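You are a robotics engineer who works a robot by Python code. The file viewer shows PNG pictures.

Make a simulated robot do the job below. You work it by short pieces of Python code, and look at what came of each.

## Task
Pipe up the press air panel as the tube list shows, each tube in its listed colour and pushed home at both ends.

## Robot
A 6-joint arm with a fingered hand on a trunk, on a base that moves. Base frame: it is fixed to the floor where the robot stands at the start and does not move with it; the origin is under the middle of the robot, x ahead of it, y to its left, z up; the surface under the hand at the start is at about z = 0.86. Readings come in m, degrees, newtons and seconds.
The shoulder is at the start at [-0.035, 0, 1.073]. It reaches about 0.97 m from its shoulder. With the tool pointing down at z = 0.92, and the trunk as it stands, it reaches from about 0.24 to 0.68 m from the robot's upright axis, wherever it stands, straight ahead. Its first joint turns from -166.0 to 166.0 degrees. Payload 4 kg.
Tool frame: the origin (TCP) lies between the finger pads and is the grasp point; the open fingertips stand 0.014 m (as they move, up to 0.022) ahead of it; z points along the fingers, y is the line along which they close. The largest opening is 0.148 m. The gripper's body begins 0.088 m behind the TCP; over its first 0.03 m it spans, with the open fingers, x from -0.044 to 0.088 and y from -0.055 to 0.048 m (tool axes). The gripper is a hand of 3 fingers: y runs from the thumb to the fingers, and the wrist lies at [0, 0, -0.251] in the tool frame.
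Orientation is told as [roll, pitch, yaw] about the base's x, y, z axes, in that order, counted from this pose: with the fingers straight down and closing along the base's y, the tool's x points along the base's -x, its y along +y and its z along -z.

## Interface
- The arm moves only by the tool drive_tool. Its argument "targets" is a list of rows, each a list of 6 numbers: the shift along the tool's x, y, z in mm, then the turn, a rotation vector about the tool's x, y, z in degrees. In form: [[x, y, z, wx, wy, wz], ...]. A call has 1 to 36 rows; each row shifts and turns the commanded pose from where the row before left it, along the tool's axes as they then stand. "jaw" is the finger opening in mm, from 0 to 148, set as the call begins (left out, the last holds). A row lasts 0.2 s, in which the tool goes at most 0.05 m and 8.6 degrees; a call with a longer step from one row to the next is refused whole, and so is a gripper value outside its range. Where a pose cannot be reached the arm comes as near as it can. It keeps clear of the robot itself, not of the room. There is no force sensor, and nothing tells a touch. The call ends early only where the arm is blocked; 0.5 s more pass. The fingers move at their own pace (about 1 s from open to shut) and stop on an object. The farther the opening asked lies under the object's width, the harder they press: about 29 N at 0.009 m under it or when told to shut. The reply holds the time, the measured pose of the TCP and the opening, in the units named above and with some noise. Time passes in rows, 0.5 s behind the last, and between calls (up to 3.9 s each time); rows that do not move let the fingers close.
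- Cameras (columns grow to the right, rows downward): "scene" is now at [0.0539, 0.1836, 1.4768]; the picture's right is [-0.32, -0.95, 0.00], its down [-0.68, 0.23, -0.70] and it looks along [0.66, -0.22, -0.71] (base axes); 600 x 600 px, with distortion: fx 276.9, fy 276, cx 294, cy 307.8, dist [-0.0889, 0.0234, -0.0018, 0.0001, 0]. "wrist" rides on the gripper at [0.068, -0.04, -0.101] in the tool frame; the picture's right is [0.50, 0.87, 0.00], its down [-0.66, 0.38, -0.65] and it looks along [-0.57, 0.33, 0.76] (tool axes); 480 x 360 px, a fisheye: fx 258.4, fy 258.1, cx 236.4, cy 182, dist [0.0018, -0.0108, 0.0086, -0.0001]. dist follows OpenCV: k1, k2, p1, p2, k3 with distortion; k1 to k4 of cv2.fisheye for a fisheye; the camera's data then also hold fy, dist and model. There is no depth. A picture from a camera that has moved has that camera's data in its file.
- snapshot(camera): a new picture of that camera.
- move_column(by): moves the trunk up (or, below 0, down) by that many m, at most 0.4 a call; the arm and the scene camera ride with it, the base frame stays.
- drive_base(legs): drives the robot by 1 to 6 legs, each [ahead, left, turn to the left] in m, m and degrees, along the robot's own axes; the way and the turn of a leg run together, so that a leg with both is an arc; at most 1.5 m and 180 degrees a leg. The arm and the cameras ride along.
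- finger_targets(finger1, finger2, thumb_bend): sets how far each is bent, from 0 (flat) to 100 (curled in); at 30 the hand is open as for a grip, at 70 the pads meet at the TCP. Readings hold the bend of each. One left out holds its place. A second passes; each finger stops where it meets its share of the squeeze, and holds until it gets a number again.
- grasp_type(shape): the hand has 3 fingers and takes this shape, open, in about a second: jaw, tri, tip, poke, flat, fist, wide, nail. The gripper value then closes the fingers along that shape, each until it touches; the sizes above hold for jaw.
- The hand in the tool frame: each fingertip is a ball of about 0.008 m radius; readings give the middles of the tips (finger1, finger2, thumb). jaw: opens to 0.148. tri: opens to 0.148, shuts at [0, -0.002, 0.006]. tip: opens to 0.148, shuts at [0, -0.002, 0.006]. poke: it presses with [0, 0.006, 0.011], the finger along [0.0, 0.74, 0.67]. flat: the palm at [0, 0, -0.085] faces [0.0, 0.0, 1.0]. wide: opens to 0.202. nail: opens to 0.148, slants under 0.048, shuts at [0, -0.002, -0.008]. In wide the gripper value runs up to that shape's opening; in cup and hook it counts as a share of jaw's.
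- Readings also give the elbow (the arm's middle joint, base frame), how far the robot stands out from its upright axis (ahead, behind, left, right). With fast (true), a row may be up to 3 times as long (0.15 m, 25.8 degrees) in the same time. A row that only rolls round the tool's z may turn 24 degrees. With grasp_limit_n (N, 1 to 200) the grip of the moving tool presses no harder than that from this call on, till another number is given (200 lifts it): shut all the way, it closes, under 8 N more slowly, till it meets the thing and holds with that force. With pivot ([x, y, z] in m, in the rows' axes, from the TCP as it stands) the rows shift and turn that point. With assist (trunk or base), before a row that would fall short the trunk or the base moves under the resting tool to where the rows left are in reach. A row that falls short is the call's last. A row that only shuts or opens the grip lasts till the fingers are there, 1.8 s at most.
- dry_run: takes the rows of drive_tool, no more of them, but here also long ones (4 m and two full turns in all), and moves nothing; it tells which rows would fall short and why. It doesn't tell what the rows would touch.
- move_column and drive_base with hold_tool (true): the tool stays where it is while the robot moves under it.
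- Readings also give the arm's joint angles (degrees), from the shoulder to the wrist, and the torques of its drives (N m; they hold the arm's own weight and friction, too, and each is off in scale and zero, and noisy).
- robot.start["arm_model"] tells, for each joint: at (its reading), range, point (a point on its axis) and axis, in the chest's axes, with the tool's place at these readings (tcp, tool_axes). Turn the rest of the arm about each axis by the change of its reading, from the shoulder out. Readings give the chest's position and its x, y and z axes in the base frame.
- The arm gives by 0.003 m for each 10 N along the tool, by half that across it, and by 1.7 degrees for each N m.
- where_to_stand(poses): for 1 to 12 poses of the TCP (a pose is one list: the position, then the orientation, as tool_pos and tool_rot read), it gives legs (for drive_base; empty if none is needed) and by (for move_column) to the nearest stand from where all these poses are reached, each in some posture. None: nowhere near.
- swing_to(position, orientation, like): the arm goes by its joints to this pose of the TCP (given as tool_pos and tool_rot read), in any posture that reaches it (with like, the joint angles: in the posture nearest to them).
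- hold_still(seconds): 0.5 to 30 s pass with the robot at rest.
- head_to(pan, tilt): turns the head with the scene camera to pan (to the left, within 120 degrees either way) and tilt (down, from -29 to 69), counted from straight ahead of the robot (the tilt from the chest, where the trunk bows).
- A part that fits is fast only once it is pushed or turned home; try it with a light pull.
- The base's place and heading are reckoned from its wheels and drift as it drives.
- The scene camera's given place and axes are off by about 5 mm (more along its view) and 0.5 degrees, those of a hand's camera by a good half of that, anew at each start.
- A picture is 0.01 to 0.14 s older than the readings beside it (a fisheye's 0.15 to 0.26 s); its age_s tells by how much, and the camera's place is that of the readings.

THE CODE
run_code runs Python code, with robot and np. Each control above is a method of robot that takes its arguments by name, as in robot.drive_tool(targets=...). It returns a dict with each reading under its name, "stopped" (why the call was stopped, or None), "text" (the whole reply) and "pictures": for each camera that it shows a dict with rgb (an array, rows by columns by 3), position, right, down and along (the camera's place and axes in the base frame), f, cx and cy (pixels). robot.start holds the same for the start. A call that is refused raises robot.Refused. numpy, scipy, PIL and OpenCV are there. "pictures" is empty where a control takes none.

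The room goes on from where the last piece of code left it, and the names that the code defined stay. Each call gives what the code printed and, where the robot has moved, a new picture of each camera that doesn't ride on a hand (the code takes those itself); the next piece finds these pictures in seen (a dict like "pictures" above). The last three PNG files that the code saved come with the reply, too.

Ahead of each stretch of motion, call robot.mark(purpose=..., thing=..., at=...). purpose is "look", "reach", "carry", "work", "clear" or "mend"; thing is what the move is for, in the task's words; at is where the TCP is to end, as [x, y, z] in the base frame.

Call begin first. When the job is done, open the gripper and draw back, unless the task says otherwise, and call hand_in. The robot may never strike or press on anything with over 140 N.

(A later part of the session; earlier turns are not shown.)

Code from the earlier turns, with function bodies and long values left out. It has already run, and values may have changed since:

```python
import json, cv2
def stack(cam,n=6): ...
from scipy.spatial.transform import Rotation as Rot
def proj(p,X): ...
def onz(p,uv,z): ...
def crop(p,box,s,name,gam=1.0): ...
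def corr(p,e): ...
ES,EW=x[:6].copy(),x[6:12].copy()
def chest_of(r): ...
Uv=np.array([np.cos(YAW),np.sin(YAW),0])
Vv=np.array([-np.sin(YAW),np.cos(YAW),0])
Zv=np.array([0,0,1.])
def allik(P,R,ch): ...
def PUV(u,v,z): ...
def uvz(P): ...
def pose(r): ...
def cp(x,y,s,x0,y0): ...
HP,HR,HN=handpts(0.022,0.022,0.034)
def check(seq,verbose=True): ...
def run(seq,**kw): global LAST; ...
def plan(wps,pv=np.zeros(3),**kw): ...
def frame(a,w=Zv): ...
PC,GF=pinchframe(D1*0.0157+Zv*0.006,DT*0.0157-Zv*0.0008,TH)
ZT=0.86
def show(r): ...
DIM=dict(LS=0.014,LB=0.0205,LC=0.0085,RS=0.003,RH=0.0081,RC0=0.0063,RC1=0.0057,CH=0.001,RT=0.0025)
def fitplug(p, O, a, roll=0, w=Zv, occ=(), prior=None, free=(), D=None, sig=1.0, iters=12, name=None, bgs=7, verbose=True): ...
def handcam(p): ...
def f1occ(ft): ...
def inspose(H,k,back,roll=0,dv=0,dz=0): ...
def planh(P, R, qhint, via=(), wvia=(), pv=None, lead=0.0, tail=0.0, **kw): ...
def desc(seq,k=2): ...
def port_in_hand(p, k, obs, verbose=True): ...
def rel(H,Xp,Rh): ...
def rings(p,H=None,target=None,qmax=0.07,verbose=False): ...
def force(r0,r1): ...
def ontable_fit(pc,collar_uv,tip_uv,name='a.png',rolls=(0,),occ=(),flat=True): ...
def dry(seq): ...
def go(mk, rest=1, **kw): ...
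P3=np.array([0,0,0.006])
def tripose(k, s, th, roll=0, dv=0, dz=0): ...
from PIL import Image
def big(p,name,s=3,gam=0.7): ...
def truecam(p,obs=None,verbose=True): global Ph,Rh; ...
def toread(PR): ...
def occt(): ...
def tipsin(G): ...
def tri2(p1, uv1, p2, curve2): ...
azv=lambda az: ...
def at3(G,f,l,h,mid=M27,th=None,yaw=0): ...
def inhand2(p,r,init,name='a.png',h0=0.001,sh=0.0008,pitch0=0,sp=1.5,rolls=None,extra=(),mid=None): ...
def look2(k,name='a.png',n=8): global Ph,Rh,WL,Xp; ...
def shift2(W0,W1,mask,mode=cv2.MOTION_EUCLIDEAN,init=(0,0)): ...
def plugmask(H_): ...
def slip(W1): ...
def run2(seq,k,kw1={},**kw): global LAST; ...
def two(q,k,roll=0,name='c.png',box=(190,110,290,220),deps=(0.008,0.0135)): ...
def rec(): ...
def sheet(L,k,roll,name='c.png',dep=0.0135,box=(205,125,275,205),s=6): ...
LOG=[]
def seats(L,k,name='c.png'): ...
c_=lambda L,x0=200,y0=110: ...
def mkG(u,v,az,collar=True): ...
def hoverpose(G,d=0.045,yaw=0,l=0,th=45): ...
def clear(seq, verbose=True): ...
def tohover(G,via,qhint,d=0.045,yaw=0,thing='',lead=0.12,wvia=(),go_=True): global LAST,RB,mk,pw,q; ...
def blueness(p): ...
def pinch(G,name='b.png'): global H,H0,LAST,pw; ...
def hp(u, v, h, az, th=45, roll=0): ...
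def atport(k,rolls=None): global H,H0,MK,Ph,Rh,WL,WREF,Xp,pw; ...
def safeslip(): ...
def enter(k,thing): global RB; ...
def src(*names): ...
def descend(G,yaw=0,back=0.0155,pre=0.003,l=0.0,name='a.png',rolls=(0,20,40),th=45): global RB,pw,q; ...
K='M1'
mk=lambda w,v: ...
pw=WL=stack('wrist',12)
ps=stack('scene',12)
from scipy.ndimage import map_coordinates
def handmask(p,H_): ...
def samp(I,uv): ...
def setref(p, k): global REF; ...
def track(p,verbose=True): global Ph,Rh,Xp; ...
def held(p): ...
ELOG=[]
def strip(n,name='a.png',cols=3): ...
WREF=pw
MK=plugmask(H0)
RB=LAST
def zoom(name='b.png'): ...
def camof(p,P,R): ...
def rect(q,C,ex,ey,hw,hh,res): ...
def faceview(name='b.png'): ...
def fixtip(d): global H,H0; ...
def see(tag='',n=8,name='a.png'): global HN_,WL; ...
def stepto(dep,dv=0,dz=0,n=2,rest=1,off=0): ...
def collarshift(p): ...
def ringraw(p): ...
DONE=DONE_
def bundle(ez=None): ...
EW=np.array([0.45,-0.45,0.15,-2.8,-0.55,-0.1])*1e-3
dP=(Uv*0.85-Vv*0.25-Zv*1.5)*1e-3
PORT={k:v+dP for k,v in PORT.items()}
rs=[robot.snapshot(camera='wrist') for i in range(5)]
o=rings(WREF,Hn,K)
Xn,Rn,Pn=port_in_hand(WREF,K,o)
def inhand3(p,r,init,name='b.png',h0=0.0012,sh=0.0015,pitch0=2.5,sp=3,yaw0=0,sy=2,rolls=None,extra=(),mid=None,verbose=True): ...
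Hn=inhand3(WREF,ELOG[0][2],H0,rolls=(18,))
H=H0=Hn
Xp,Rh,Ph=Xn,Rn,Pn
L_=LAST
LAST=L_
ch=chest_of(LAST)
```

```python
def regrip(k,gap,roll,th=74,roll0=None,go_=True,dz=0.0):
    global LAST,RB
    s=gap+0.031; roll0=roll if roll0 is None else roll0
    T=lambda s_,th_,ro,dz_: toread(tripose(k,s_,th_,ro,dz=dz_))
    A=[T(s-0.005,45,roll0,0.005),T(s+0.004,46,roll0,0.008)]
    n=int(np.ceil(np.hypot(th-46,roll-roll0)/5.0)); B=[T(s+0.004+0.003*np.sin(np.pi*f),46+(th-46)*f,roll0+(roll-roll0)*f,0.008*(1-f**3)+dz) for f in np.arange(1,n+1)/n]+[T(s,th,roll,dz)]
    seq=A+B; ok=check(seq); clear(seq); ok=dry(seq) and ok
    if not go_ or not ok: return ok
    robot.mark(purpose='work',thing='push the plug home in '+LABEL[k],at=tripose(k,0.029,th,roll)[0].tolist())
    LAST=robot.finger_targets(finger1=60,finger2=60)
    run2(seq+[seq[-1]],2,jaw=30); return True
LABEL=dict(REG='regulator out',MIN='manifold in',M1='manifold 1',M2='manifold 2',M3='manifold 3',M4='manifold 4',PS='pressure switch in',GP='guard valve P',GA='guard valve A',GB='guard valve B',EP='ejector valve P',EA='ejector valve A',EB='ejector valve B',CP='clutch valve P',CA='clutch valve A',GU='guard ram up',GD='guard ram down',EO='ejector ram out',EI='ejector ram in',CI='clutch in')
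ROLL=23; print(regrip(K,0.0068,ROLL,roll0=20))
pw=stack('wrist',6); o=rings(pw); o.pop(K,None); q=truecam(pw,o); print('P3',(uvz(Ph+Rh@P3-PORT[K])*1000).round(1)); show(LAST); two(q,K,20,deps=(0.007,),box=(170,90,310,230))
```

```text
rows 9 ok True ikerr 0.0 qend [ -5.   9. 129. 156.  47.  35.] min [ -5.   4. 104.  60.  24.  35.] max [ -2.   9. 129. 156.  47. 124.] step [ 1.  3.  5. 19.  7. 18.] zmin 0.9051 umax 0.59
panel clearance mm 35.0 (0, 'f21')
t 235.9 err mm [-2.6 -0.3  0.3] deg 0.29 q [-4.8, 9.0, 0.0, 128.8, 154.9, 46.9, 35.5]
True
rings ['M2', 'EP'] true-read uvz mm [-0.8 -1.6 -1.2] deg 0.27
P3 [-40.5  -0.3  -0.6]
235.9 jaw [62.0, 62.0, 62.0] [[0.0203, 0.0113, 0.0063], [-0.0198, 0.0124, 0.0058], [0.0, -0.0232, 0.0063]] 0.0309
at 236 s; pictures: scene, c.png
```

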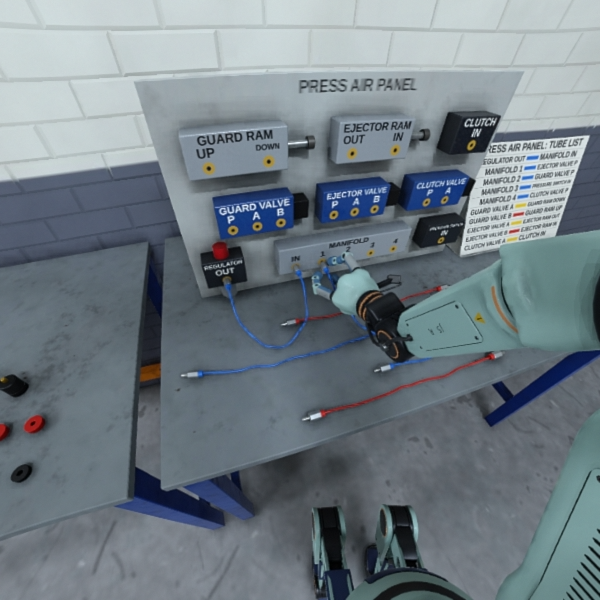

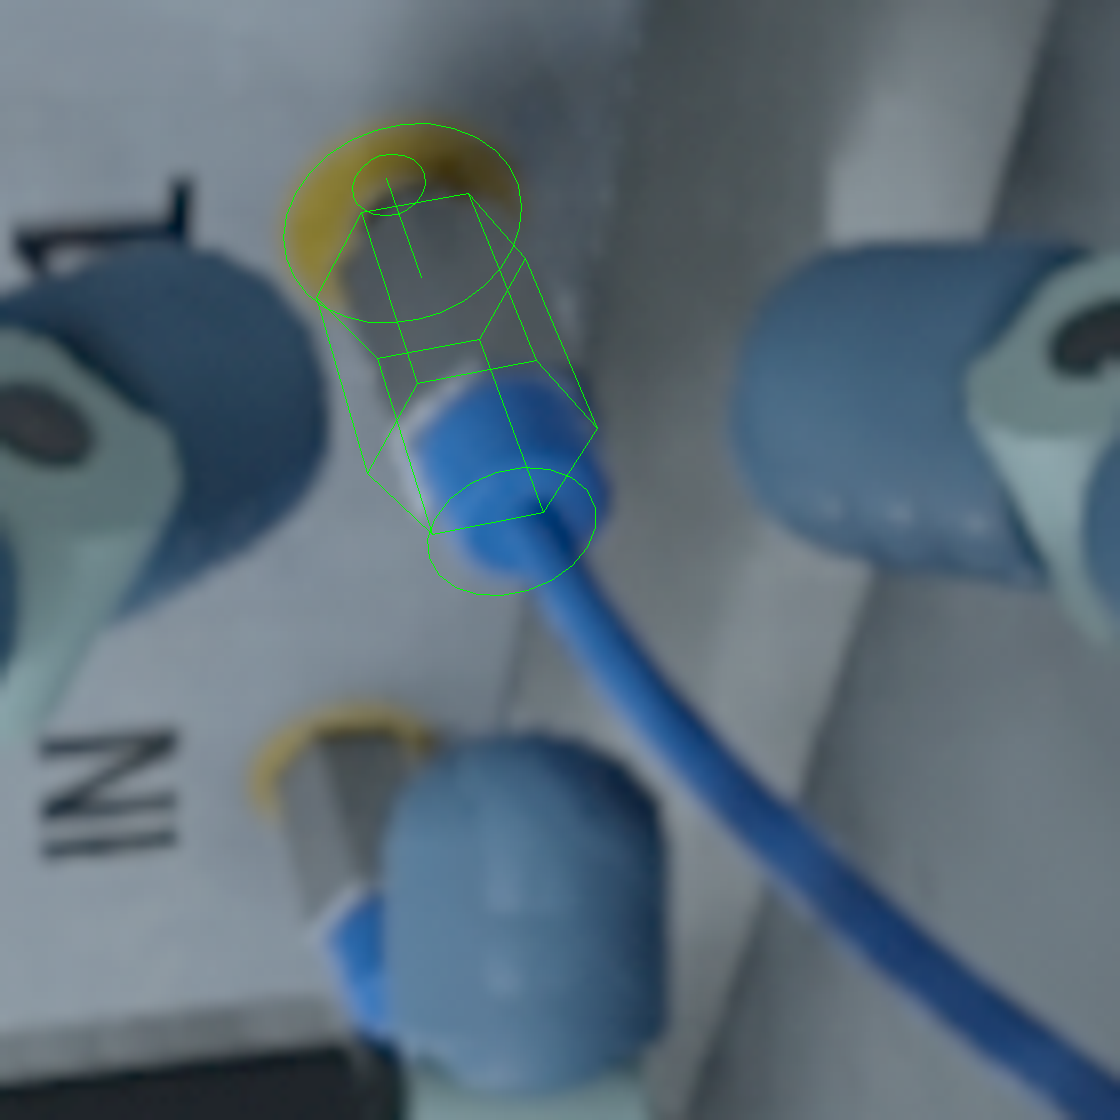

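```python
def pushin(k,gap,roll,th=74,end=0.0178,dv=0,dz=0):
    global LAST,RB,LOG,pw,q
    T=lambda s_: toread(tripose(k,s_,th,roll,dv=dv,dz=dz)); s=gap+0.0305
    A=[T(s),T(s),T(s)]; B=[T(x) for x in np.linspace(s,end,7)[1:]]; off=pose(LAST)
    if not dry(A+B): raise RuntimeError('dry')
    RB=LAST; run(A+B+[B[-1]]*2,jaw=0); f=force(RB,LAST); show(LAST)
    pw=stack('wrist',6); o=rings(pw); o.pop(k,None); q=truecam(pw,o,False)
    print('F',f,'P3',(uvz(Ph+Rh@P3-PORT[k])*1000).round(1),'tips u',(uvz(Ph+np.array(LAST['fingertips'])@Rh.T-PORT[k])*1000).round(1)[:,0]); return f
f=pushin(K,0.0062,ROLL,dz=-0.0003); two(q,K,20,deps=(0.013,),box=(190,110,290,220))
```

```text
t 238.4 err mm [-6.4 -3.5  1.1] deg 0.19 q [-5.4, 10.6, 0.0, 125.9, 155.7, 45.5, 35.4]
238.4 jaw [69.0, 70.0, 69.0] [[0.0094, 0.0051, 0.0049], [-0.0097, 0.0029, 0.0053], [0.0, -0.0053, 0.0021]] 0.0087
F [24.2  3.4 -4.4] P3 [-24.8  -1.1   1.7] tips u [-27.3 -26.3 -27.1]
at 238 s; pictures: scene, c.png
```

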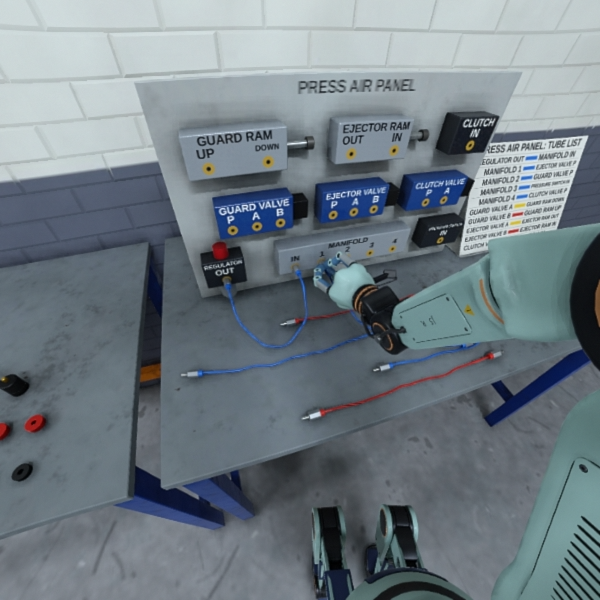

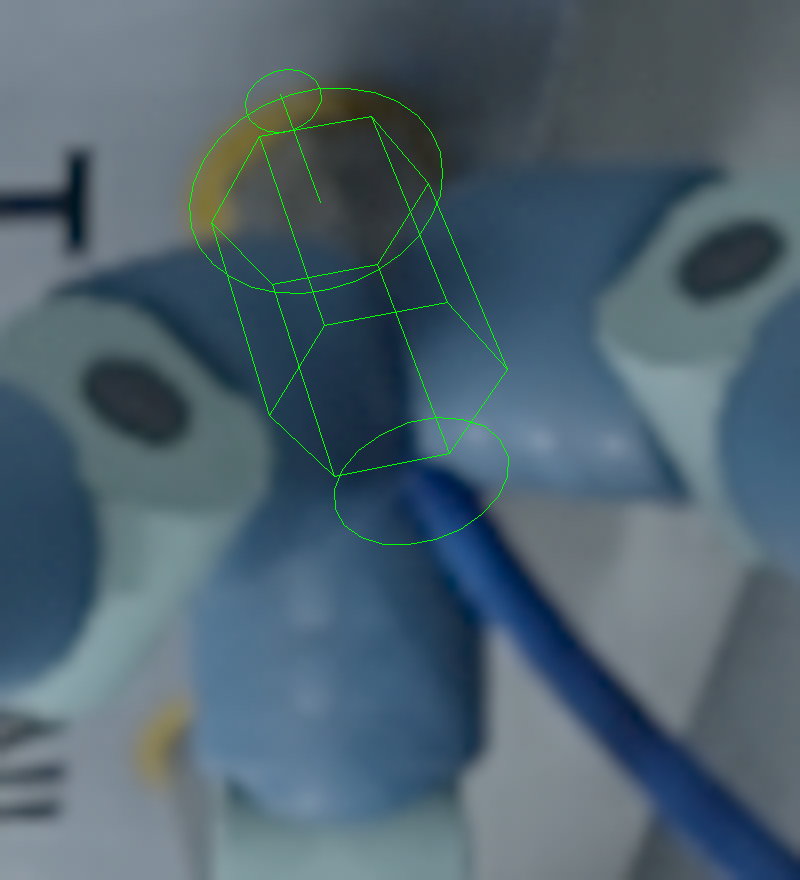

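```python
DONE.add('M1')
def topview(p,u0,u1,v0,v1,name='a.png',res=0.0006,h=0.004,gam=0.8):
    pc=corr(p,EW if p['model']=='fisheye' else ES) if 'cor' not in p else p; us=np.arange(u1,u0,-res); vs=np.arange(v1,v0,-res); A,B=np.meshgrid(vs,us)
    X=B.reshape(-1,1)*Uv+A.reshape(-1,1)*Vv+Zv*(ZT+h); uv=proj(pc,X)
    I=np.stack([map_coordinates(p['rgb'][...,c].astype(float),[uv[:,1],uv[:,0]],order=3) for c in range(3)],1).reshape(len(us),len(vs),3); I=(255*(np.clip(I,0,255)/255)**gam).astype(np.uint8).copy()
    for u in np.arange(np.ceil(u0/0.05)*0.05,u1,0.05):
        y=int((u1-u)/res); cv2.putText(I,'%.2f'%u,(2,y+4),0,0.45,(0,0,0),1)
        for v in np.arange(np.ceil(v0/0.05)*0.05,v1,0.05): cv2.drawMarker(I,(int((v1-v)/res),y),(0,160,0),0,6)
    for v in np.arange(np.ceil(v0/0.05)*0.05,v1,0.05): cv2.putText(I,'%.2f'%v,(int((v1-v)/res)-18,12),0,0.45,(0,0,0),1)
    Image.fromarray(I).save(name)
topview(ps,0.26,0.64,-0.62,0.32,res=0.0007)
```

```text
at 238 s; pictures: a.png
```

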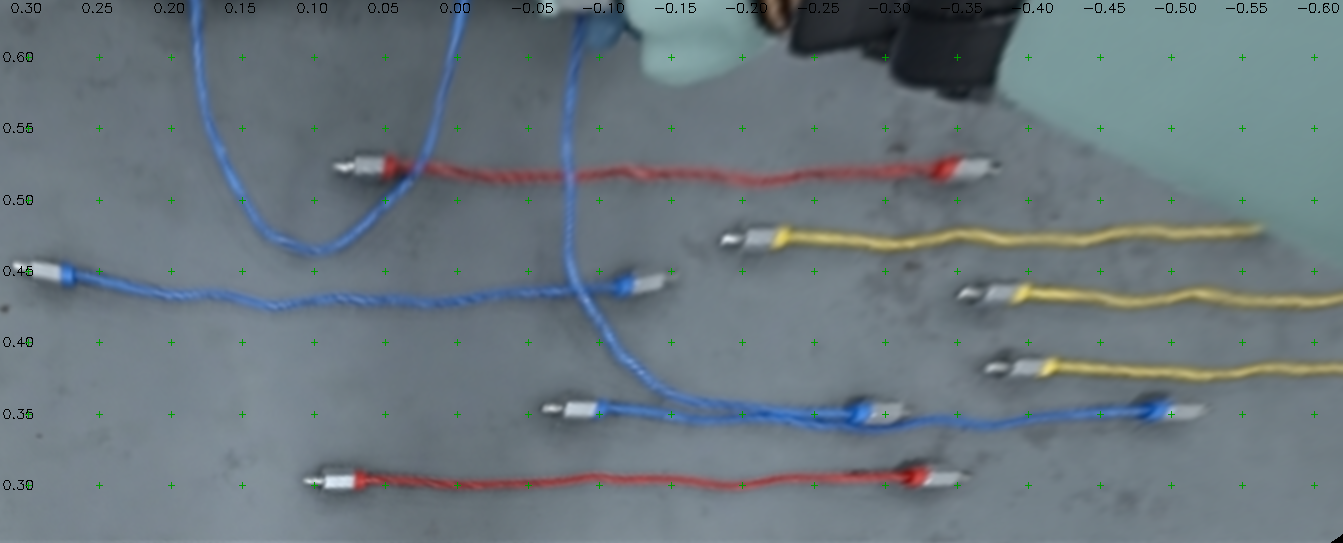

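```python
def unload(mm=9):
    global LAST
    P0,R0_=pose(LAST); robot.mark(purpose='clear',thing='plug in '+LABEL[K],at=(P0-Uv*0.03).tolist())
    LAST=robot.drive_tool(targets=[np.r_[R0_.T@(-Uv*mm),0,0,0].tolist(),[0]*6]); print('unloaded F',force(RB,LAST))
def tohover(G,via,qhint,d=0.045,yaw=0,thing='',lead=0.12,wvia=(),go_=True,th=45,bend=63):
    global LAST,RB,pw,q,mk
    P,R=hoverpose(G,d,yaw,th=th)
    mk=lambda w,v: planh(P,R,np.array(qhint,float),via=via,lead=lead,wvia=wvia,w=w,v=v)
    if not go_:
        seq=mk(7.5,0.04); desc(seq); ok=check(seq); clear(seq); return ok
    robot.mark(purpose='reach',thing=thing,at=hoverpose(G,0,yaw,th=th)[0].tolist())
    go(mk,rest=0,jaw=34)
    LAST=robot.finger_targets(finger1=bend,finger2=bend,thumb_bend=100); RB=LAST
    pw=stack('wrist',8); big(pw,'w.png',2); q=truecam(pw)
G=mkG(.350,-.277,-90); print(allik(*hoverpose(G),chest_of(LAST)))
X0=pose(LAST)[0]
VIA=[X0-Uv*0.022+Zv*0.006,X0-Uv*0.06+Zv*0.045,PUV(.42,-.19,.985)]
tohover(G,VIA,[-30,-20,135,131,-77,139],lead=0.2,go_=False)
```

```text
[array([ -3.,   1., 121., -62.,  52., -61.]), array([ -3.,   1., 121., 118., -52., 119.])]
[ 0.586 -0.041  0.941] az -12 el 27 roll 23
[ 0.54  -0.042  0.987] az -14 el 26 roll 24
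[ 0.504 -0.066  0.99 ] az -22 el 14 roll 28
[ 0.47  -0.116  0.989] az -34 el 6 roll 27
[ 0.439 -0.165  0.987] az -46 el 0 roll 24
[ 0.41  -0.202  0.982] az -60 el -4 roll 19
[ 0.384 -0.229  0.958] az -73 el -5 roll 13
[ 0.361 -0.251  0.923] az -85 el -3 roll 4
[ 0.35  -0.261  0.905] az -90 el 0 roll 0
[ 0.35  -0.261  0.905] az -90 el 0 roll 0
rows 17 ok True ikerr 0.0 qend [ -3.   1. 121. 118. -52. 119.] min [ -5. -16. 121. 118. -52.  35.] max [  2.  11. 134. 156.  46. 119.] step [ 1.  7.  4.  5. 10.  9.] zmin 0.8951 umax 0.5937
panel clearance mm 43.6 (0, 't2')
at 238 s; pictures: none, as the robot has not moved
```

```python
def go(mk,rest=1,hold=0,**kw):
    for w,v in ((7.5,0.04),(6.8,0.036),(6.2,0.033),(5.5,0.03),(5.0,0.026),(4.5,0.024)):
        seq=[pose(LAST)]*hold+mk(w,v)
        if dry(seq): break
    else: raise RuntimeError('no path')
    if not check(seq,False): print('my model has doubts'); check(seq)
    r=run(seq+[seq[-1]]*rest,**kw)
    if np.linalg.norm(pose(r)[0]-seq[-1][0])>0.008: print(r['text'][380:800]); raise RuntimeError('fell short')
    return r
def tohover(G,via,qhint,d=0.045,yaw=0,thing='',lead=0.12,wvia=(),go_=True,th=45,bend=63,hold=1):
    global LAST,RB,pw,q,mk
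    P,R=hoverpose(G,d,yaw,th=th)
    mk=lambda w,v: planh(P,R,np.array(qhint,float),via=via,lead=lead,wvia=wvia,w=w,v=v)
    if not go_:
        seq=mk(7.5,0.04); desc(seq); ok=check(seq); clear(seq); return ok
    robot.mark(purpose='reach',thing=thing,at=hoverpose(G,0,yaw,th=th)[0].tolist())
    go(mk,rest=0,hold=hold,jaw=34)
    LAST=robot.finger_targets(finger1=bend,finger2=bend,thumb_bend=100); RB=LAST
    pw=stack('wrist',8); big(pw,'w.png',2); q=truecam(pw)
unload(); X0=pose(LAST)[0]
VIA=[X0-Uv*0.022+Zv*0.006,X0-Uv*0.06+Zv*0.045,PUV(.42,-.19,.985)]
tohover(G,VIA,[-3,1,121,118,-52,119],lead=0.2,thing='blue tube, second plug')
ps=stack('scene',6); uv=proj(corr(ps,ES),PORT['M1'])[0].round().astype(int); crop(ps,(uv[0]-40,uv[1]-20,uv[0]+30,uv[1]+30),10,'a.png',0.8)
```

```text
unloaded F [ 0.   2.6 -1.7]
t 243.7 err mm [-1.  -1.4  0.3] deg 0.05 q [-3.2, 0.9, 0.0, 122.1, 118.1, -52.1, 119.8]
rings ['PS', 'CP'] true-read uvz mm [ 0.4  0.4 -0.7] deg 0.11
at 245 s; pictures: scene, w.png, a.png
```

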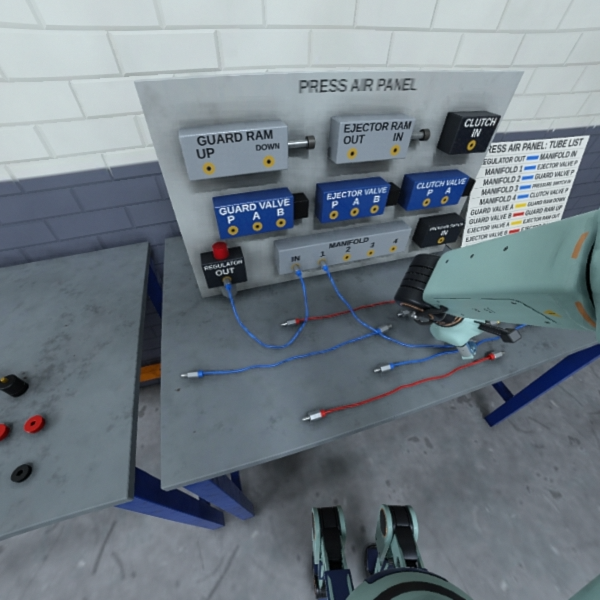

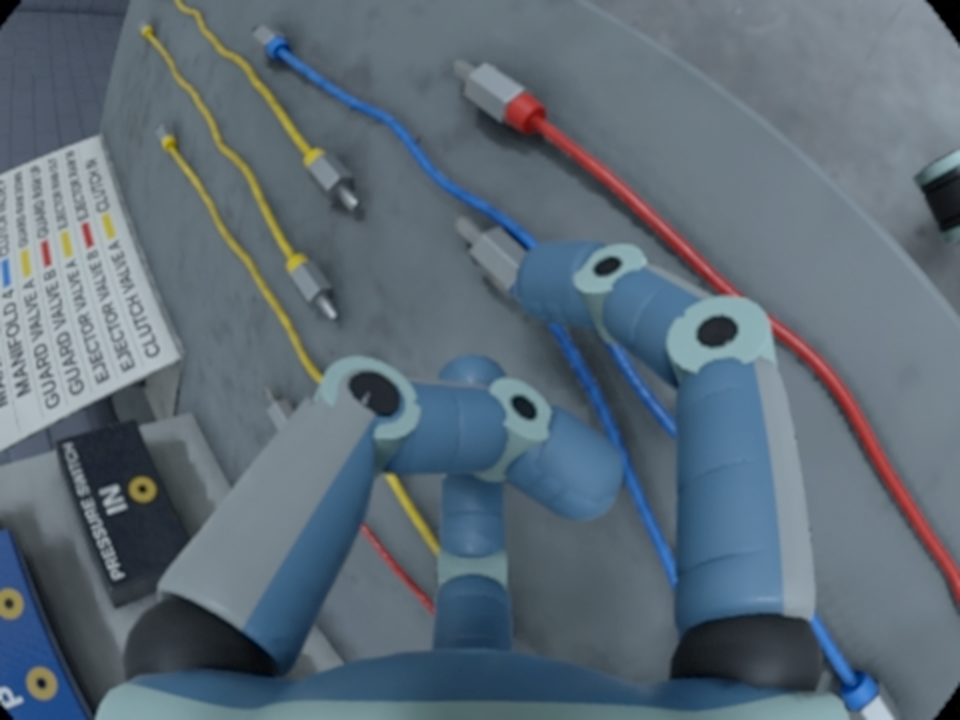

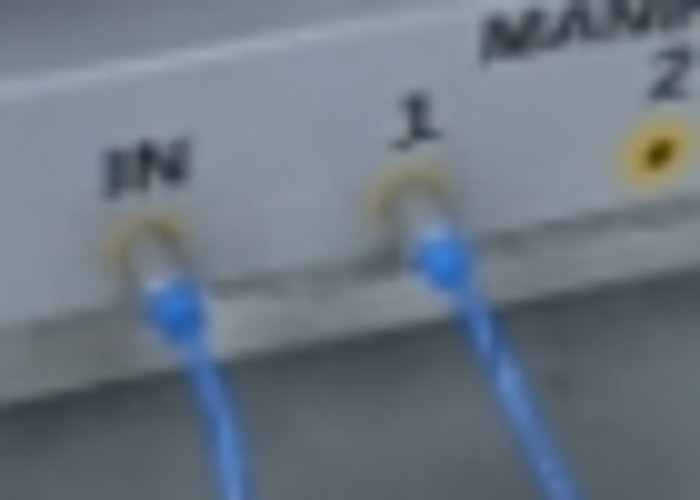

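```python
w2=lambda L:np.array([cp(x,y,2,0,0) for x,y in L])
G=ontable_fit(q,w2([(535,298)])[0],w2([(462,224)])[0],occ=occt(),rolls=(0,20,40)); t=tipsin(G)
def near(G,pts,h=0.0025):
    F=frame(G['a']); print('neighbour in plug frame (fwd,left) mm',((onz(q,w2(pts),ZT+h)-G['O'])@F*1000)[:,:2].round().tolist())
near(G,[(445,187),(480,205),(510,225),(530,243),(620,355),(665,425)]); near(G,[(560,330),(600,400),(670,570)]); near(G,[(355,208),(335,315)],0.007); near(G,[(545,128),(640,205),(720,283)])
```

```text
len 0.0393 O uvz [ 0.3511 -0.3001  0.8686] az -87.0 init az -89.3 roll 12 rms 3.6
tips in plug frame (fwd,left,up) [[-41.6, -17.6, 33.1], [-39.5, 18.3, 34.1]] hand yaw vs plug -3.1
neighbour in plug frame (fwd,left) mm [[31.0, -4.0], [13.0, -8.0], [-2.0, -9.0], [-12.0, -9.0], [-59.0, -2.0], [-85.0, 4.0]]
neighbour in plug frame (fwd,left) mm [[-38.0, 6.0], [-64.0, 14.0], [-124.0, 40.0]]
neighbour in plug frame (fwd,left) mm [[67.0, 29.0], [52.0, 78.0]]
neighbour in plug frame (fwd,left) mm [[7.0, -44.0], [-35.0, -43.0], [-68.0, -41.0]]
at 245 s; pictures: a.png
```

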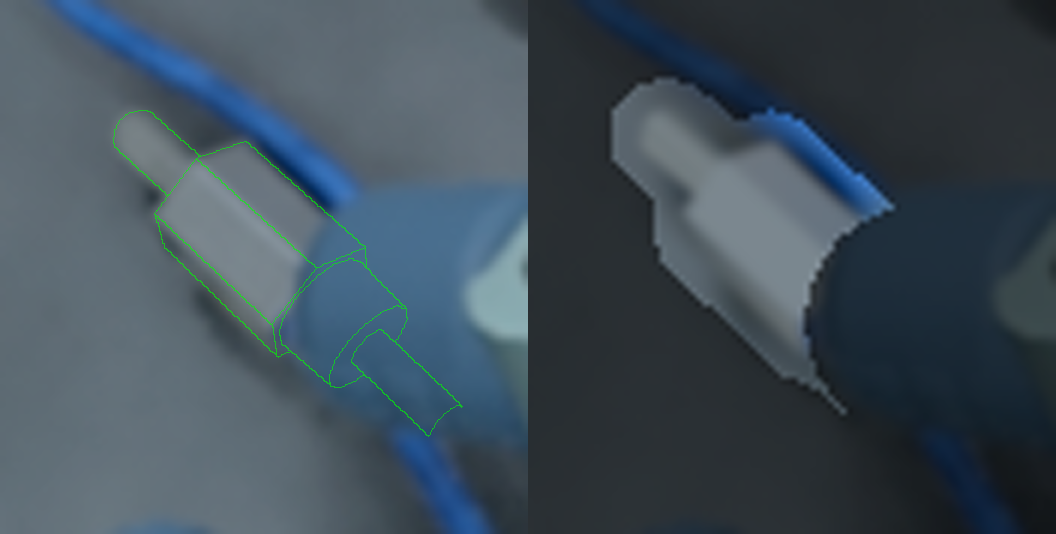

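```python
def sweep(G,l,back=0.013,h=0.0138,yaw=0,rolls=(0,20,40)):
    global pw,q
    ft=np.array(LAST['fingertips']); mid=(ft[0]+ft[1])/2; mid[0]=0; mid[2]=0.006; s=np.sign(l)
    T=lambda h_,l_,f=0: at3(G,-back+f,l_,h_,mid=mid,th=45,yaw=yaw)
    n=int(np.ceil(abs(l)/0.009)); seq=plan([T(0.022,0,-0.002),T(h+0.001,0)],mid,w=6,v=0.016,ramp=1)+[T(h,l*i/n) for i in range(1,n+1)]+[T(h,l-s*0.004)]
    if not dry(seq): raise RuntimeError('dry')
    run(seq+[seq[-1]]); pw=stack('wrist',8); q=truecam(pw); big(pw,'w.png',2); O=G['O']+frame(G['a'])[:,1]*(l-s*0.004)
    G=ontable_fit(q,proj(q,O-G['a']*0.028)[0],proj(q,O+G['a']*0.014)[0],occ=occt(),rolls=rolls); tipsin(G); return G
G=sweep(G,0.024)
```

```text
t 247.0 err mm [ 0.5  1.1 -0. ] deg 0.51 q [0.4, 6.1, 0.0, 119.8, 113.9, -46.3, 119.6]
rings ['PS'] true-read uvz mm [-0.3 -0.  -0.6] deg 0.26
len 0.0423 O uvz [ 0.3679 -0.2998  0.8684] az -96.1 init az -86.7 roll -2 rms 8.4
tips in plug frame (fwd,left,up) [[-11.5, -16.5, 6.5], [-17.1, 19.1, 7.4]] hand yaw vs plug 9.3
at 247 s; pictures: scene, w.png, a.png
```

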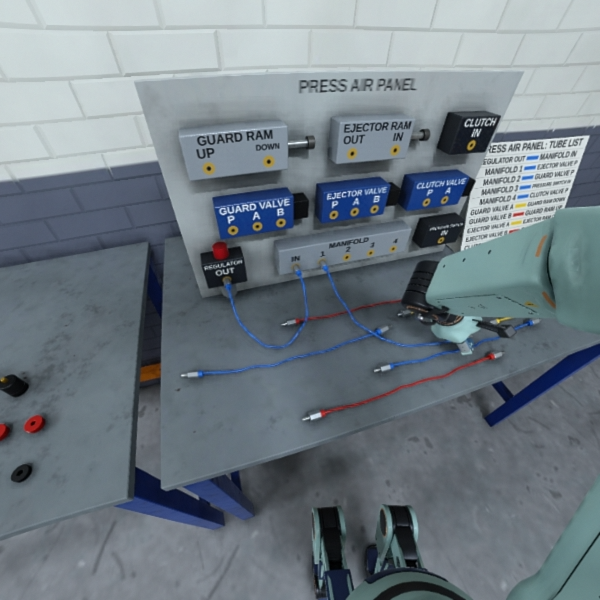

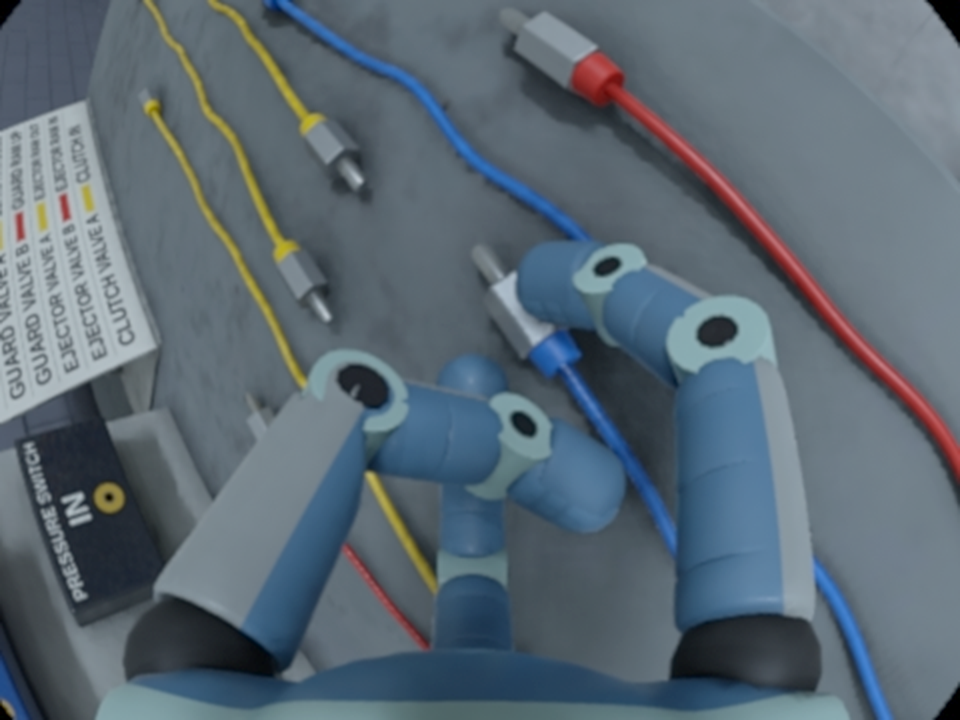

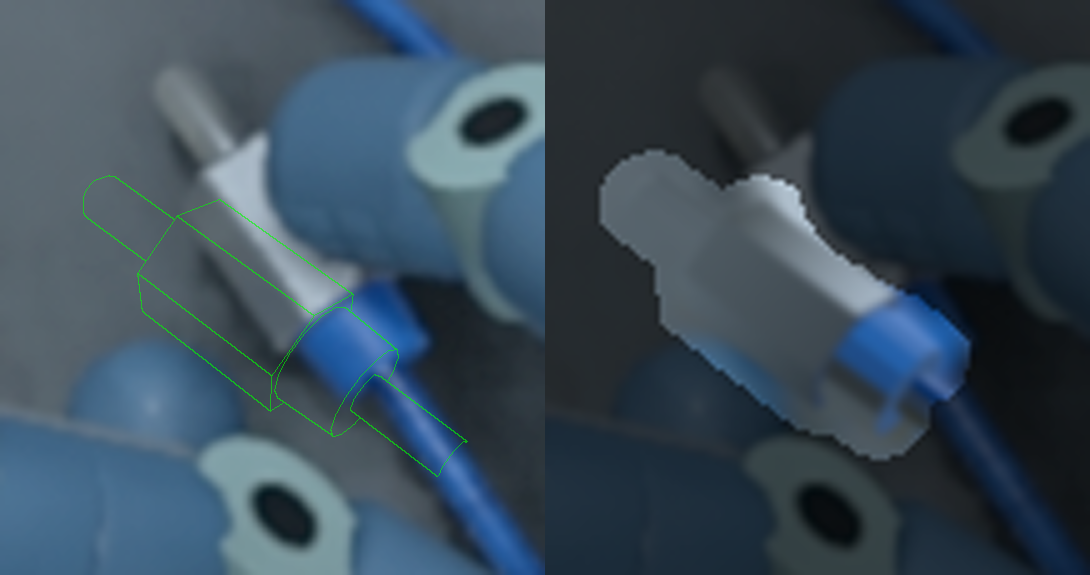

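```python
show(LAST); G=ontable_fit(q,w2([(563,365)])[0],w2([(481,251)])[0],occ=occt(),rolls=(0,20,40)); t=tipsin(G)
near(G,[(440,120),(475,165),(520,195),(580,237)]); near(G,[(360,190),(330,320)],0.007)
```

```text
247.0 fingers [63.0, 63.0, 100.0] [[0.0178, 0.0114, 0.0064], [-0.0182, 0.0105, 0.0058], [0.0, 0.0275, -0.0374]] 0.036
len 0.0399 O uvz [ 0.3642 -0.2988  0.8682] az -94.1 init az -94.4 roll 32 rms 6.5
tips in plug frame (fwd,left,up) [[-11.5, -12.3, 6.4], [-15.9, 23.4, 7.2]] hand yaw vs plug 7.3
neighbour in plug frame (fwd,left) mm [[57.0, -14.0], [36.0, -13.0], [18.0, -18.0], [-3.0, -24.0]]
neighbour in plug frame (fwd,left) mm [[65.0, 24.0], [43.0, 71.0]]
at 247 s; pictures: a.png
```

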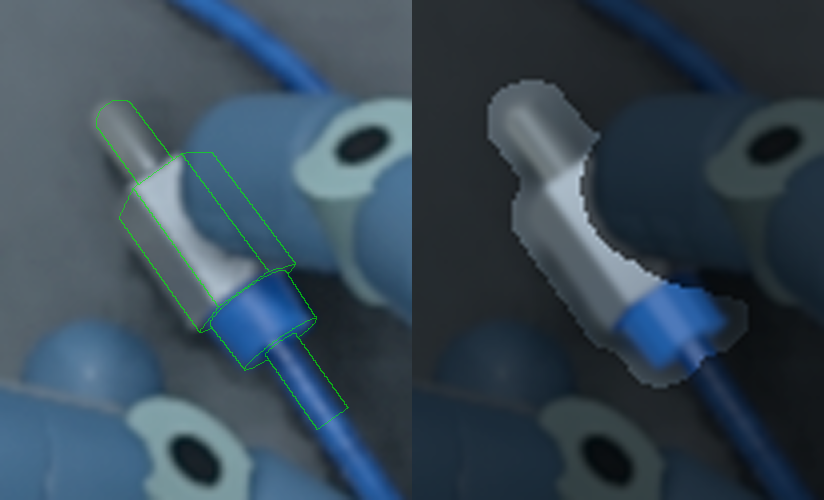

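```python
def descend(G,yaw=0,back=0.0155,pre=0.0027,l=0.0,name='a.png',rolls=(0,20,40),th=45,low=False):
    global pw,q,RB
    ft=np.array(LAST['fingertips']); mid=(ft[0]+ft[1])/2; mid[0]=0; mid[2]=0.006
    T=lambda h,f=0: at3(G,-back+f,l,h,mid=mid,th=th,yaw=yaw)
    seq=plan(([] if low else [T(0.020,-0.002)])+[T(0.012)],mid,w=6,v=0.016,ramp=1)+[T(0.007),T(0.008-pre)]
    if clear(seq,False)<0.003: raise RuntimeError('too near the panel')
    if not dry(seq): raise RuntimeError('dry')
    run(seq+[seq[-1]]*2); f=force(RB,LAST); print('bench force',f)
    pw=stack('wrist',8); q=truecam(pw)
    G=ontable_fit(q,proj(q,G['O']-G['a']*0.028)[0],proj(q,G['O']+G['a']*0.014)[0],occ=occt(),rolls=rolls,name=name); t=tipsin(G)
    return G,t,f
RB=LAST; G,t,f=descend(G,l=0.001,low=True,rolls=(30,10))
```

```text
t 248.7 err mm [0.4 0.9 1.7] deg 0.13 q [-0.7, 8.7, 0.0, 117.4, 117.4, -51.2, 123.4]
bench force [-0.2 -0.6 -2.3]
rings ['PS'] true-read uvz mm [-2.  -0.3 -0.6] deg 0.17
len 0.042 O uvz [ 0.3648 -0.2992  0.8675] az -94.0 init az -94.1 roll 30 rms 4.4
tips in plug frame (fwd,left,up) [[-15.4, -18.5, 2.5], [-16.7, 17.8, 1.5]] hand yaw vs plug -0.0
at 249 s; pictures: scene, a.png
```

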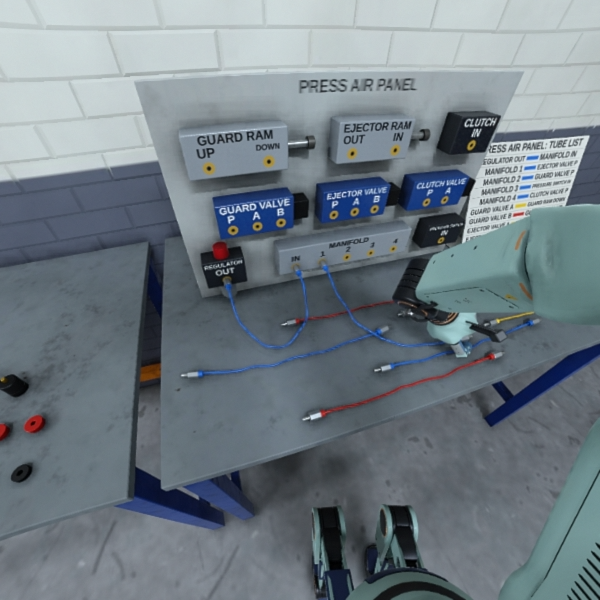

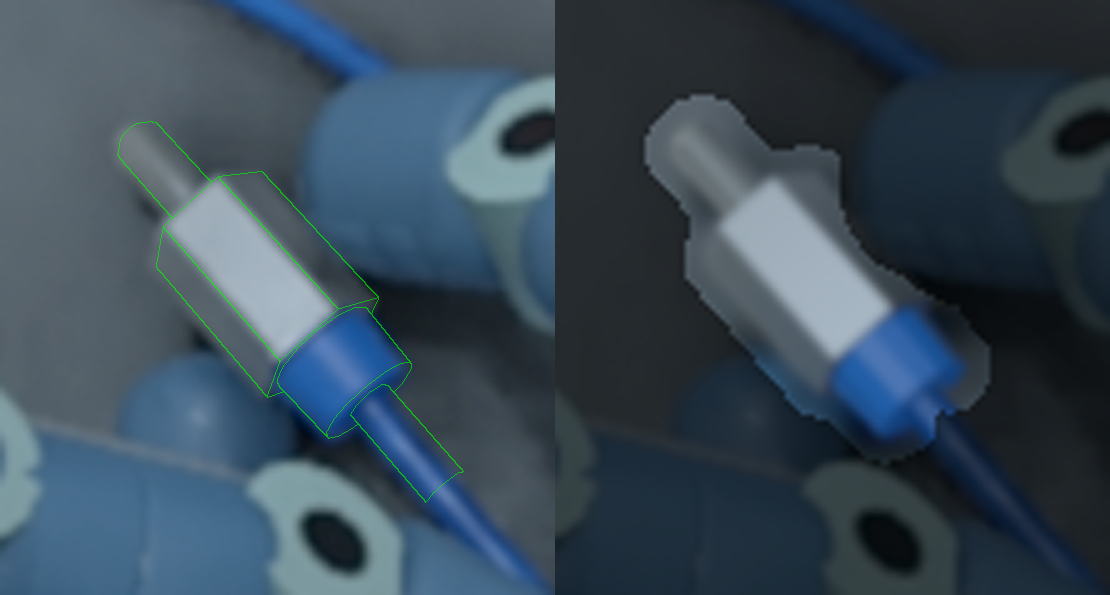

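```python
def rowmove(d,n=1,rest=1,**kw):
    # shift the commanded pose by d (base frame, m)
    global LAST
    R0_=pose(LAST)[1]; LAST=robot.drive_tool(targets=[np.r_[R0_.T@np.array(d)*1000/n,0,0,0].tolist()]*n+[[0]*6]*rest,**kw)
    if LAST['stopped']: print('STOPPED',LAST['stopped'])
def pinch(G,name='b.png'):
    global LAST,pw,H,H0
    Hpre=dict(O=Rh.T@(G['O']-Ph),a=Rh.T@G['a'],roll=G['roll'])
    LAST=robot.finger_targets(finger1=75,finger2=75); show(LAST); ft=np.array(LAST['fingertips'])
    if (ft[0,1]+ft[1,1])/2>0.0038:
        LAST=robot.finger_targets(finger1=75,finger2=75); show(LAST); ft=np.array(LAST['fingertips'])
    pw=stack('wrist',8); mid=(ft[0]+ft[1])/2; a=GF[:,0]*0.5+Hpre['a']*0.5; a/=np.linalg.norm(a)
    ini=dict(O=mid+a*0.0145-GF[:,2]*0.001,a=a,roll=0)
    H=H0=inhand3(pw,LAST,ini,name=name,rolls=(0,15,30,45))
rowmove(-Zv*0.0012,rest=0); print(force(RB,LAST)); pinch(G)
```

```text
[-0.4 -1.2 -4.4]
250.6 fingers [71.0, 64.0, 100.0] [[0.0092, 0.0006, 0.0033], [-0.0178, 0.0062, 0.0066], [-0.0003, 0.028, -0.0388]] 0.036
pinch in plug frame mm [-14.6   0.    1. ] yaw,pitch [-0.7  3.3] roll 13 tip(G) [31.2  3.9  4.6] rms 5.55
at 251 s; pictures: scene, b.png
```

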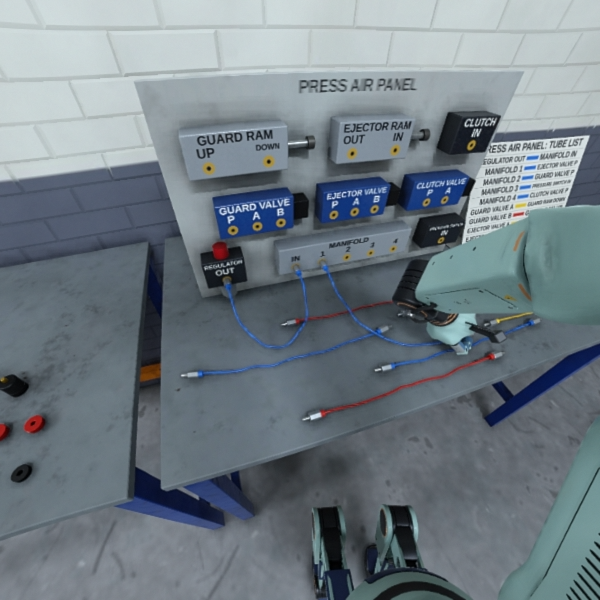

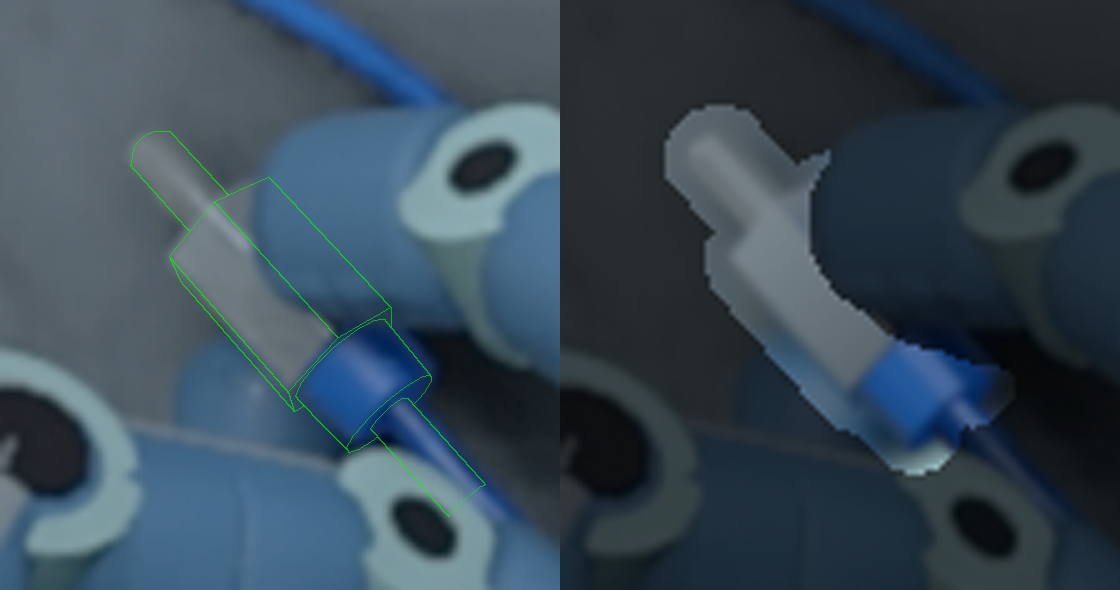

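```python
def inhand3(p,r,init,name='b.png',h0=0.0012,sh=0.002,pitch0=2.5,sp=3,yaw0=0,sy=2,rolls=None,extra=(),verbose=True):
    ft=np.array(r['fingertips']); mid=(ft[0]+ft[1])/2; q=handcam(p); n=ft[1]-ft[0]; n/=np.linalg.norm(n)
    def prior(O,F):
        n_=n-F[:,0]*(n@F[:,0]); n_/=np.linalg.norm(n_); d=mid-O
        return 3*np.array([d@n_/0.0003,(d@np.cross(F[:,0],n_)-h0)/sh,(np.degrees(F[:,0]@GF[:,2])-pitch0)/sp,(np.degrees(F[:,0]@GF[:,1])-yaw0)/sy])
    kw=dict(w=GF[:,2],occ=f1occ(ft)+list(extra),prior=prior,verbose=False,bgs=10)
    fs=[fitplug(q,init['O'],init['a'],ro,iters=8,**kw) for ro in (rolls or (init['roll'],))]
    f=min(fs,key=lambda f:f['rms']); f=fitplug(q,f['O'],f['a'],f['roll'],name=name,**kw)
    f['tip']=f['O']+f['a']*DIM['LS']; g=GF.T@f['a']
    if verbose: print('pinch in plug frame mm',(f['F'].T@(mid-f['O'])*1000).round(1),'yaw,pitch',np.degrees([np.arctan2(g[1],g[0]),np.arcsin(g[2])]).round(1),'roll',round(f['roll']%60),'tip(G)',(GF.T@(f['tip']-PC)*1000).round(1),'rms',round(f['rms'],2))
    return f
ini=dict(O=H['O']-GF[:,1]*0.0004,a=Rot.from_rotvec(GF[:,2]*0.03).apply(H['a']),roll=0)
H=inhand3(pw,LAST,ini,rolls=(0,8,16,24,52),sy=3,sh=0.004); q=truecam(pw); print('height of axis over bench mm',round(((Ph+Rh@(H['O']-H['a']*0.015))[2]-ZT)*1000,1),'F',force(RB,LAST))
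crop(pw,(195,105,305,215),8,'a.png',0.7)
```

```text
pinch in plug frame mm [-14.3   0.2   0.5] yaw,pitch [0.2 3.2] roll 15 tip(G) [30.9  4.2  5.1] rms 5.61
rings ['PS'] true-read uvz mm [-1.4 -1.  -0.1] deg 0.23
height of axis over bench mm 10.3 F [-0.1  0.5  0.7]
at 251 s; pictures: b.png, a.png
```

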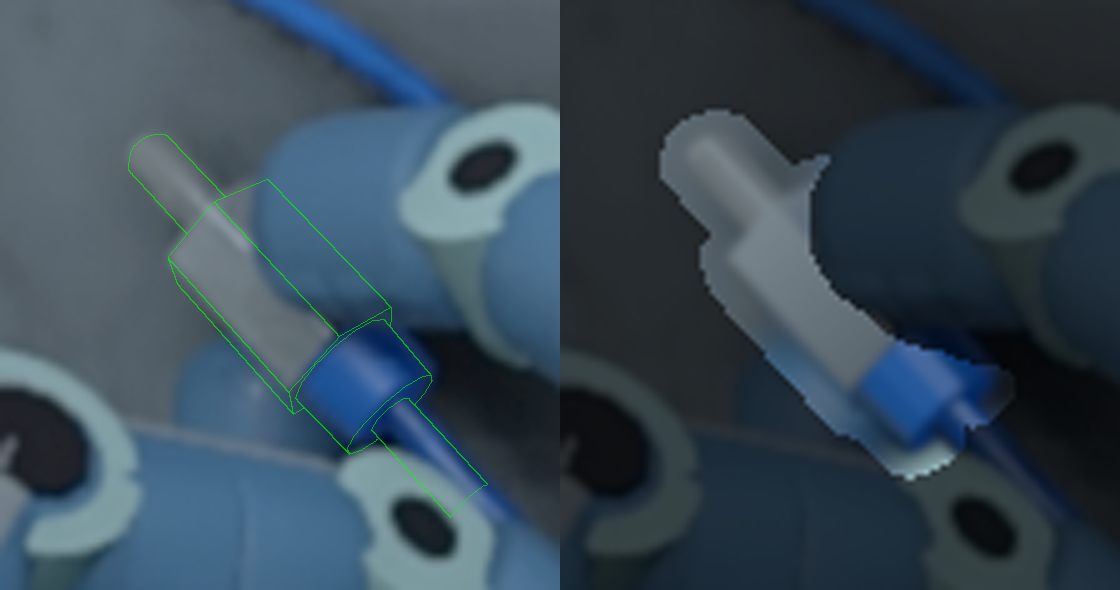

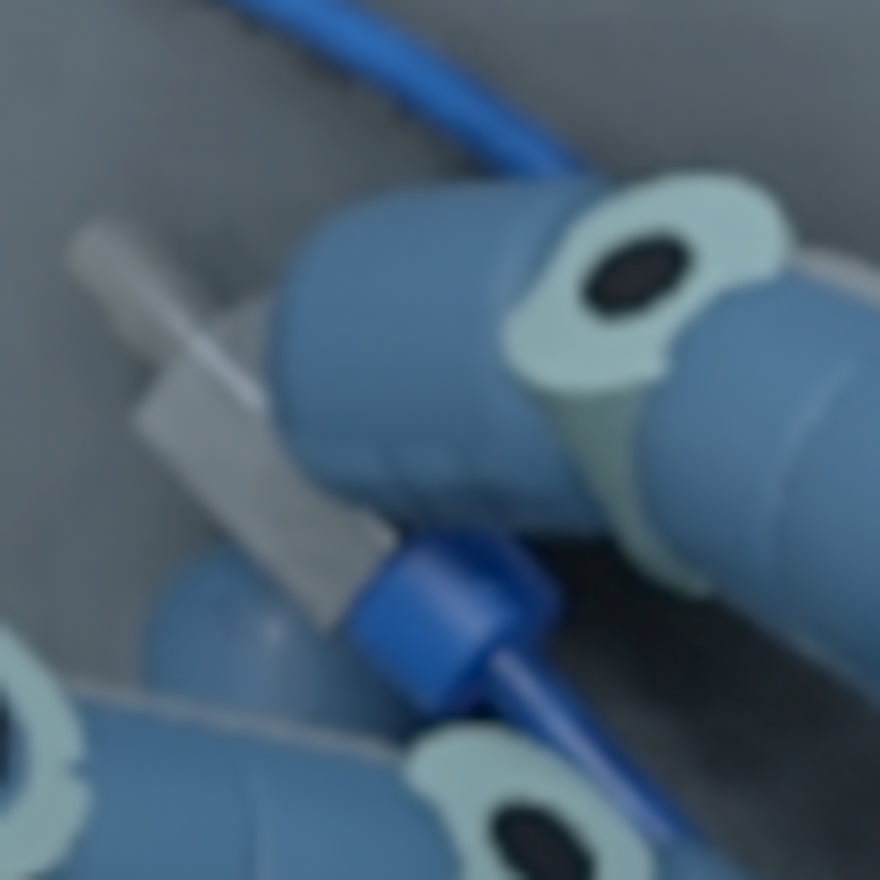

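```python
def toport(k,roll,qhint,via,thing,lead=0.1,wvia=(),go_=True,back=0.014,tail=0.0):
    global K,ROLL,mk
    K=k; ROLL=roll; P,R=inspose(H,k,back,roll)
    mk=lambda w,v: planh(P,R,np.array(qhint,float),via=via,lead=lead,wvia=wvia,tail=tail,w=w,v=v*0.85)
    seq=mk(7.5,0.04)
    if not go_: print(allik(P,R,chest_of(LAST))); desc(seq); check(seq); clear(seq); return
    if not check(seq,False) or clear(seq,False)<0.004: check(seq); clear(seq); raise RuntimeError('check')
    robot.mark(purpose='carry',thing=thing,at=P.tolist()); go(mk,rest=2); return atport(k)
def atport(k,rolls=None,**kw):
    global pw,H,H0,Xp,Rh,Ph,WREF,MK,WL,RB
    pw=WL=stack('wrist',10); show(LAST)
    H=H0=inhand3(pw,LAST,H,rolls=rolls or (H['roll']-12,H['roll'],H['roll']+12),**kw)
    o=rings(pw,H,k); Xp,Rh,Ph=port_in_hand(pw,k,o); e=rel(H,Xp,Rh); WREF=pw; MK=plugmask(H0); RB=LAST; setref(pw,k); big(pw,'w.png',2); return e
X0=pose(LAST)[0]+pose(LAST)[1]@PC
VIA=[X0+Zv*0.03+Uv*0.004,PUV(.45,-.19,.99),PUV(.54,-.075,1.055)]
toport('EP',-30,[-25,0,100,122,-34,32],VIA,'',go_=False)
```

```text
[array([ -24.,   -1.,  100.,  -55.,   38., -152.]), array([-24.,  -1., 100., 125., -38.,  28.])]
[ 0.368 -0.284  0.877] az -94 el 0 roll 1
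[ 0.381 -0.275  0.92 ] az -85 el 0 roll 0
[ 0.411 -0.239  0.955] az -70 el 0 roll -3
[ 0.444 -0.198  0.984] az -56 el 0 roll -6
[ 0.473 -0.157  1.011] az -41 el 0 roll -10
[ 0.504 -0.113  1.036] az -27 el 1 roll -15
[ 0.536 -0.078  1.054] az -14 el 0 roll -21
[ 0.57  -0.065  1.061] az -3 el -2 roll -29
[ 0.576 -0.064  1.061] az -2 el -3 roll -30
rows 16 ok True ikerr 0.0 qend [-24.  -1. 100. 125. -38.  28.] min [-24.  -7. 100. 117. -51.  28.] max [ -1.   9. 118. 125. -38. 124.] step [3. 3. 3. 1. 1. 9.] zmin 0.8668 umax 0.5825
panel clearance mm 39.3 (15, 'f21')
at 251 s; pictures: none, as the robot has not moved
```

```python
e=toport('EP',-30,[-24,-1,100,125,-38,28],VIA,'blue tube, second end to ejector valve P')
```

```text
t 254.2 err mm [-0.3 -1.   1.4] deg 0.21 q [-23.7, -0.9, 0.0, 99.8, 125.0, -37.8, 28.3]
254.2 fingers [71.0, 64.0, 100.0] [[0.0092, 0.0006, 0.0033], [-0.0178, 0.0062, 0.0066], [-0.0003, 0.028, -0.0388]] 0.0359
pinch in plug frame mm [-14.6   0.3   1.3] yaw,pitch [-1.7  5.1] roll 10 tip(G) [31.1  3.1  5.3] rms 5.5
  EP [-0.5  0.8] q 0.034 r 9.65 True
rings ['M3', 'M4', 'GP', 'GA', 'GB', 'EP', 'EA', 'EB'] cam shift uvz mm [-1.   0.5  0.2] res px [-0.14 -0.04 -0.03 -0.01 -0.02 -0.06  0.05 -0.14 -0.05  0.11 -0.08  0.15  0.14 -0.01  0.08 -0.05]
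tip-port uvz mm [-15.4  -3.1   1.4] yaw,pitch [-0.8  2.7]
patches [('M3', 1472), ('M4', 1472), ('GP', 1472), ('GA', 1472), ('GB', 1472), ('EP', 1472), ('EA', 1472), ('EB', 1455)]
at 254 s; pictures: scene, b.png, w.png
```

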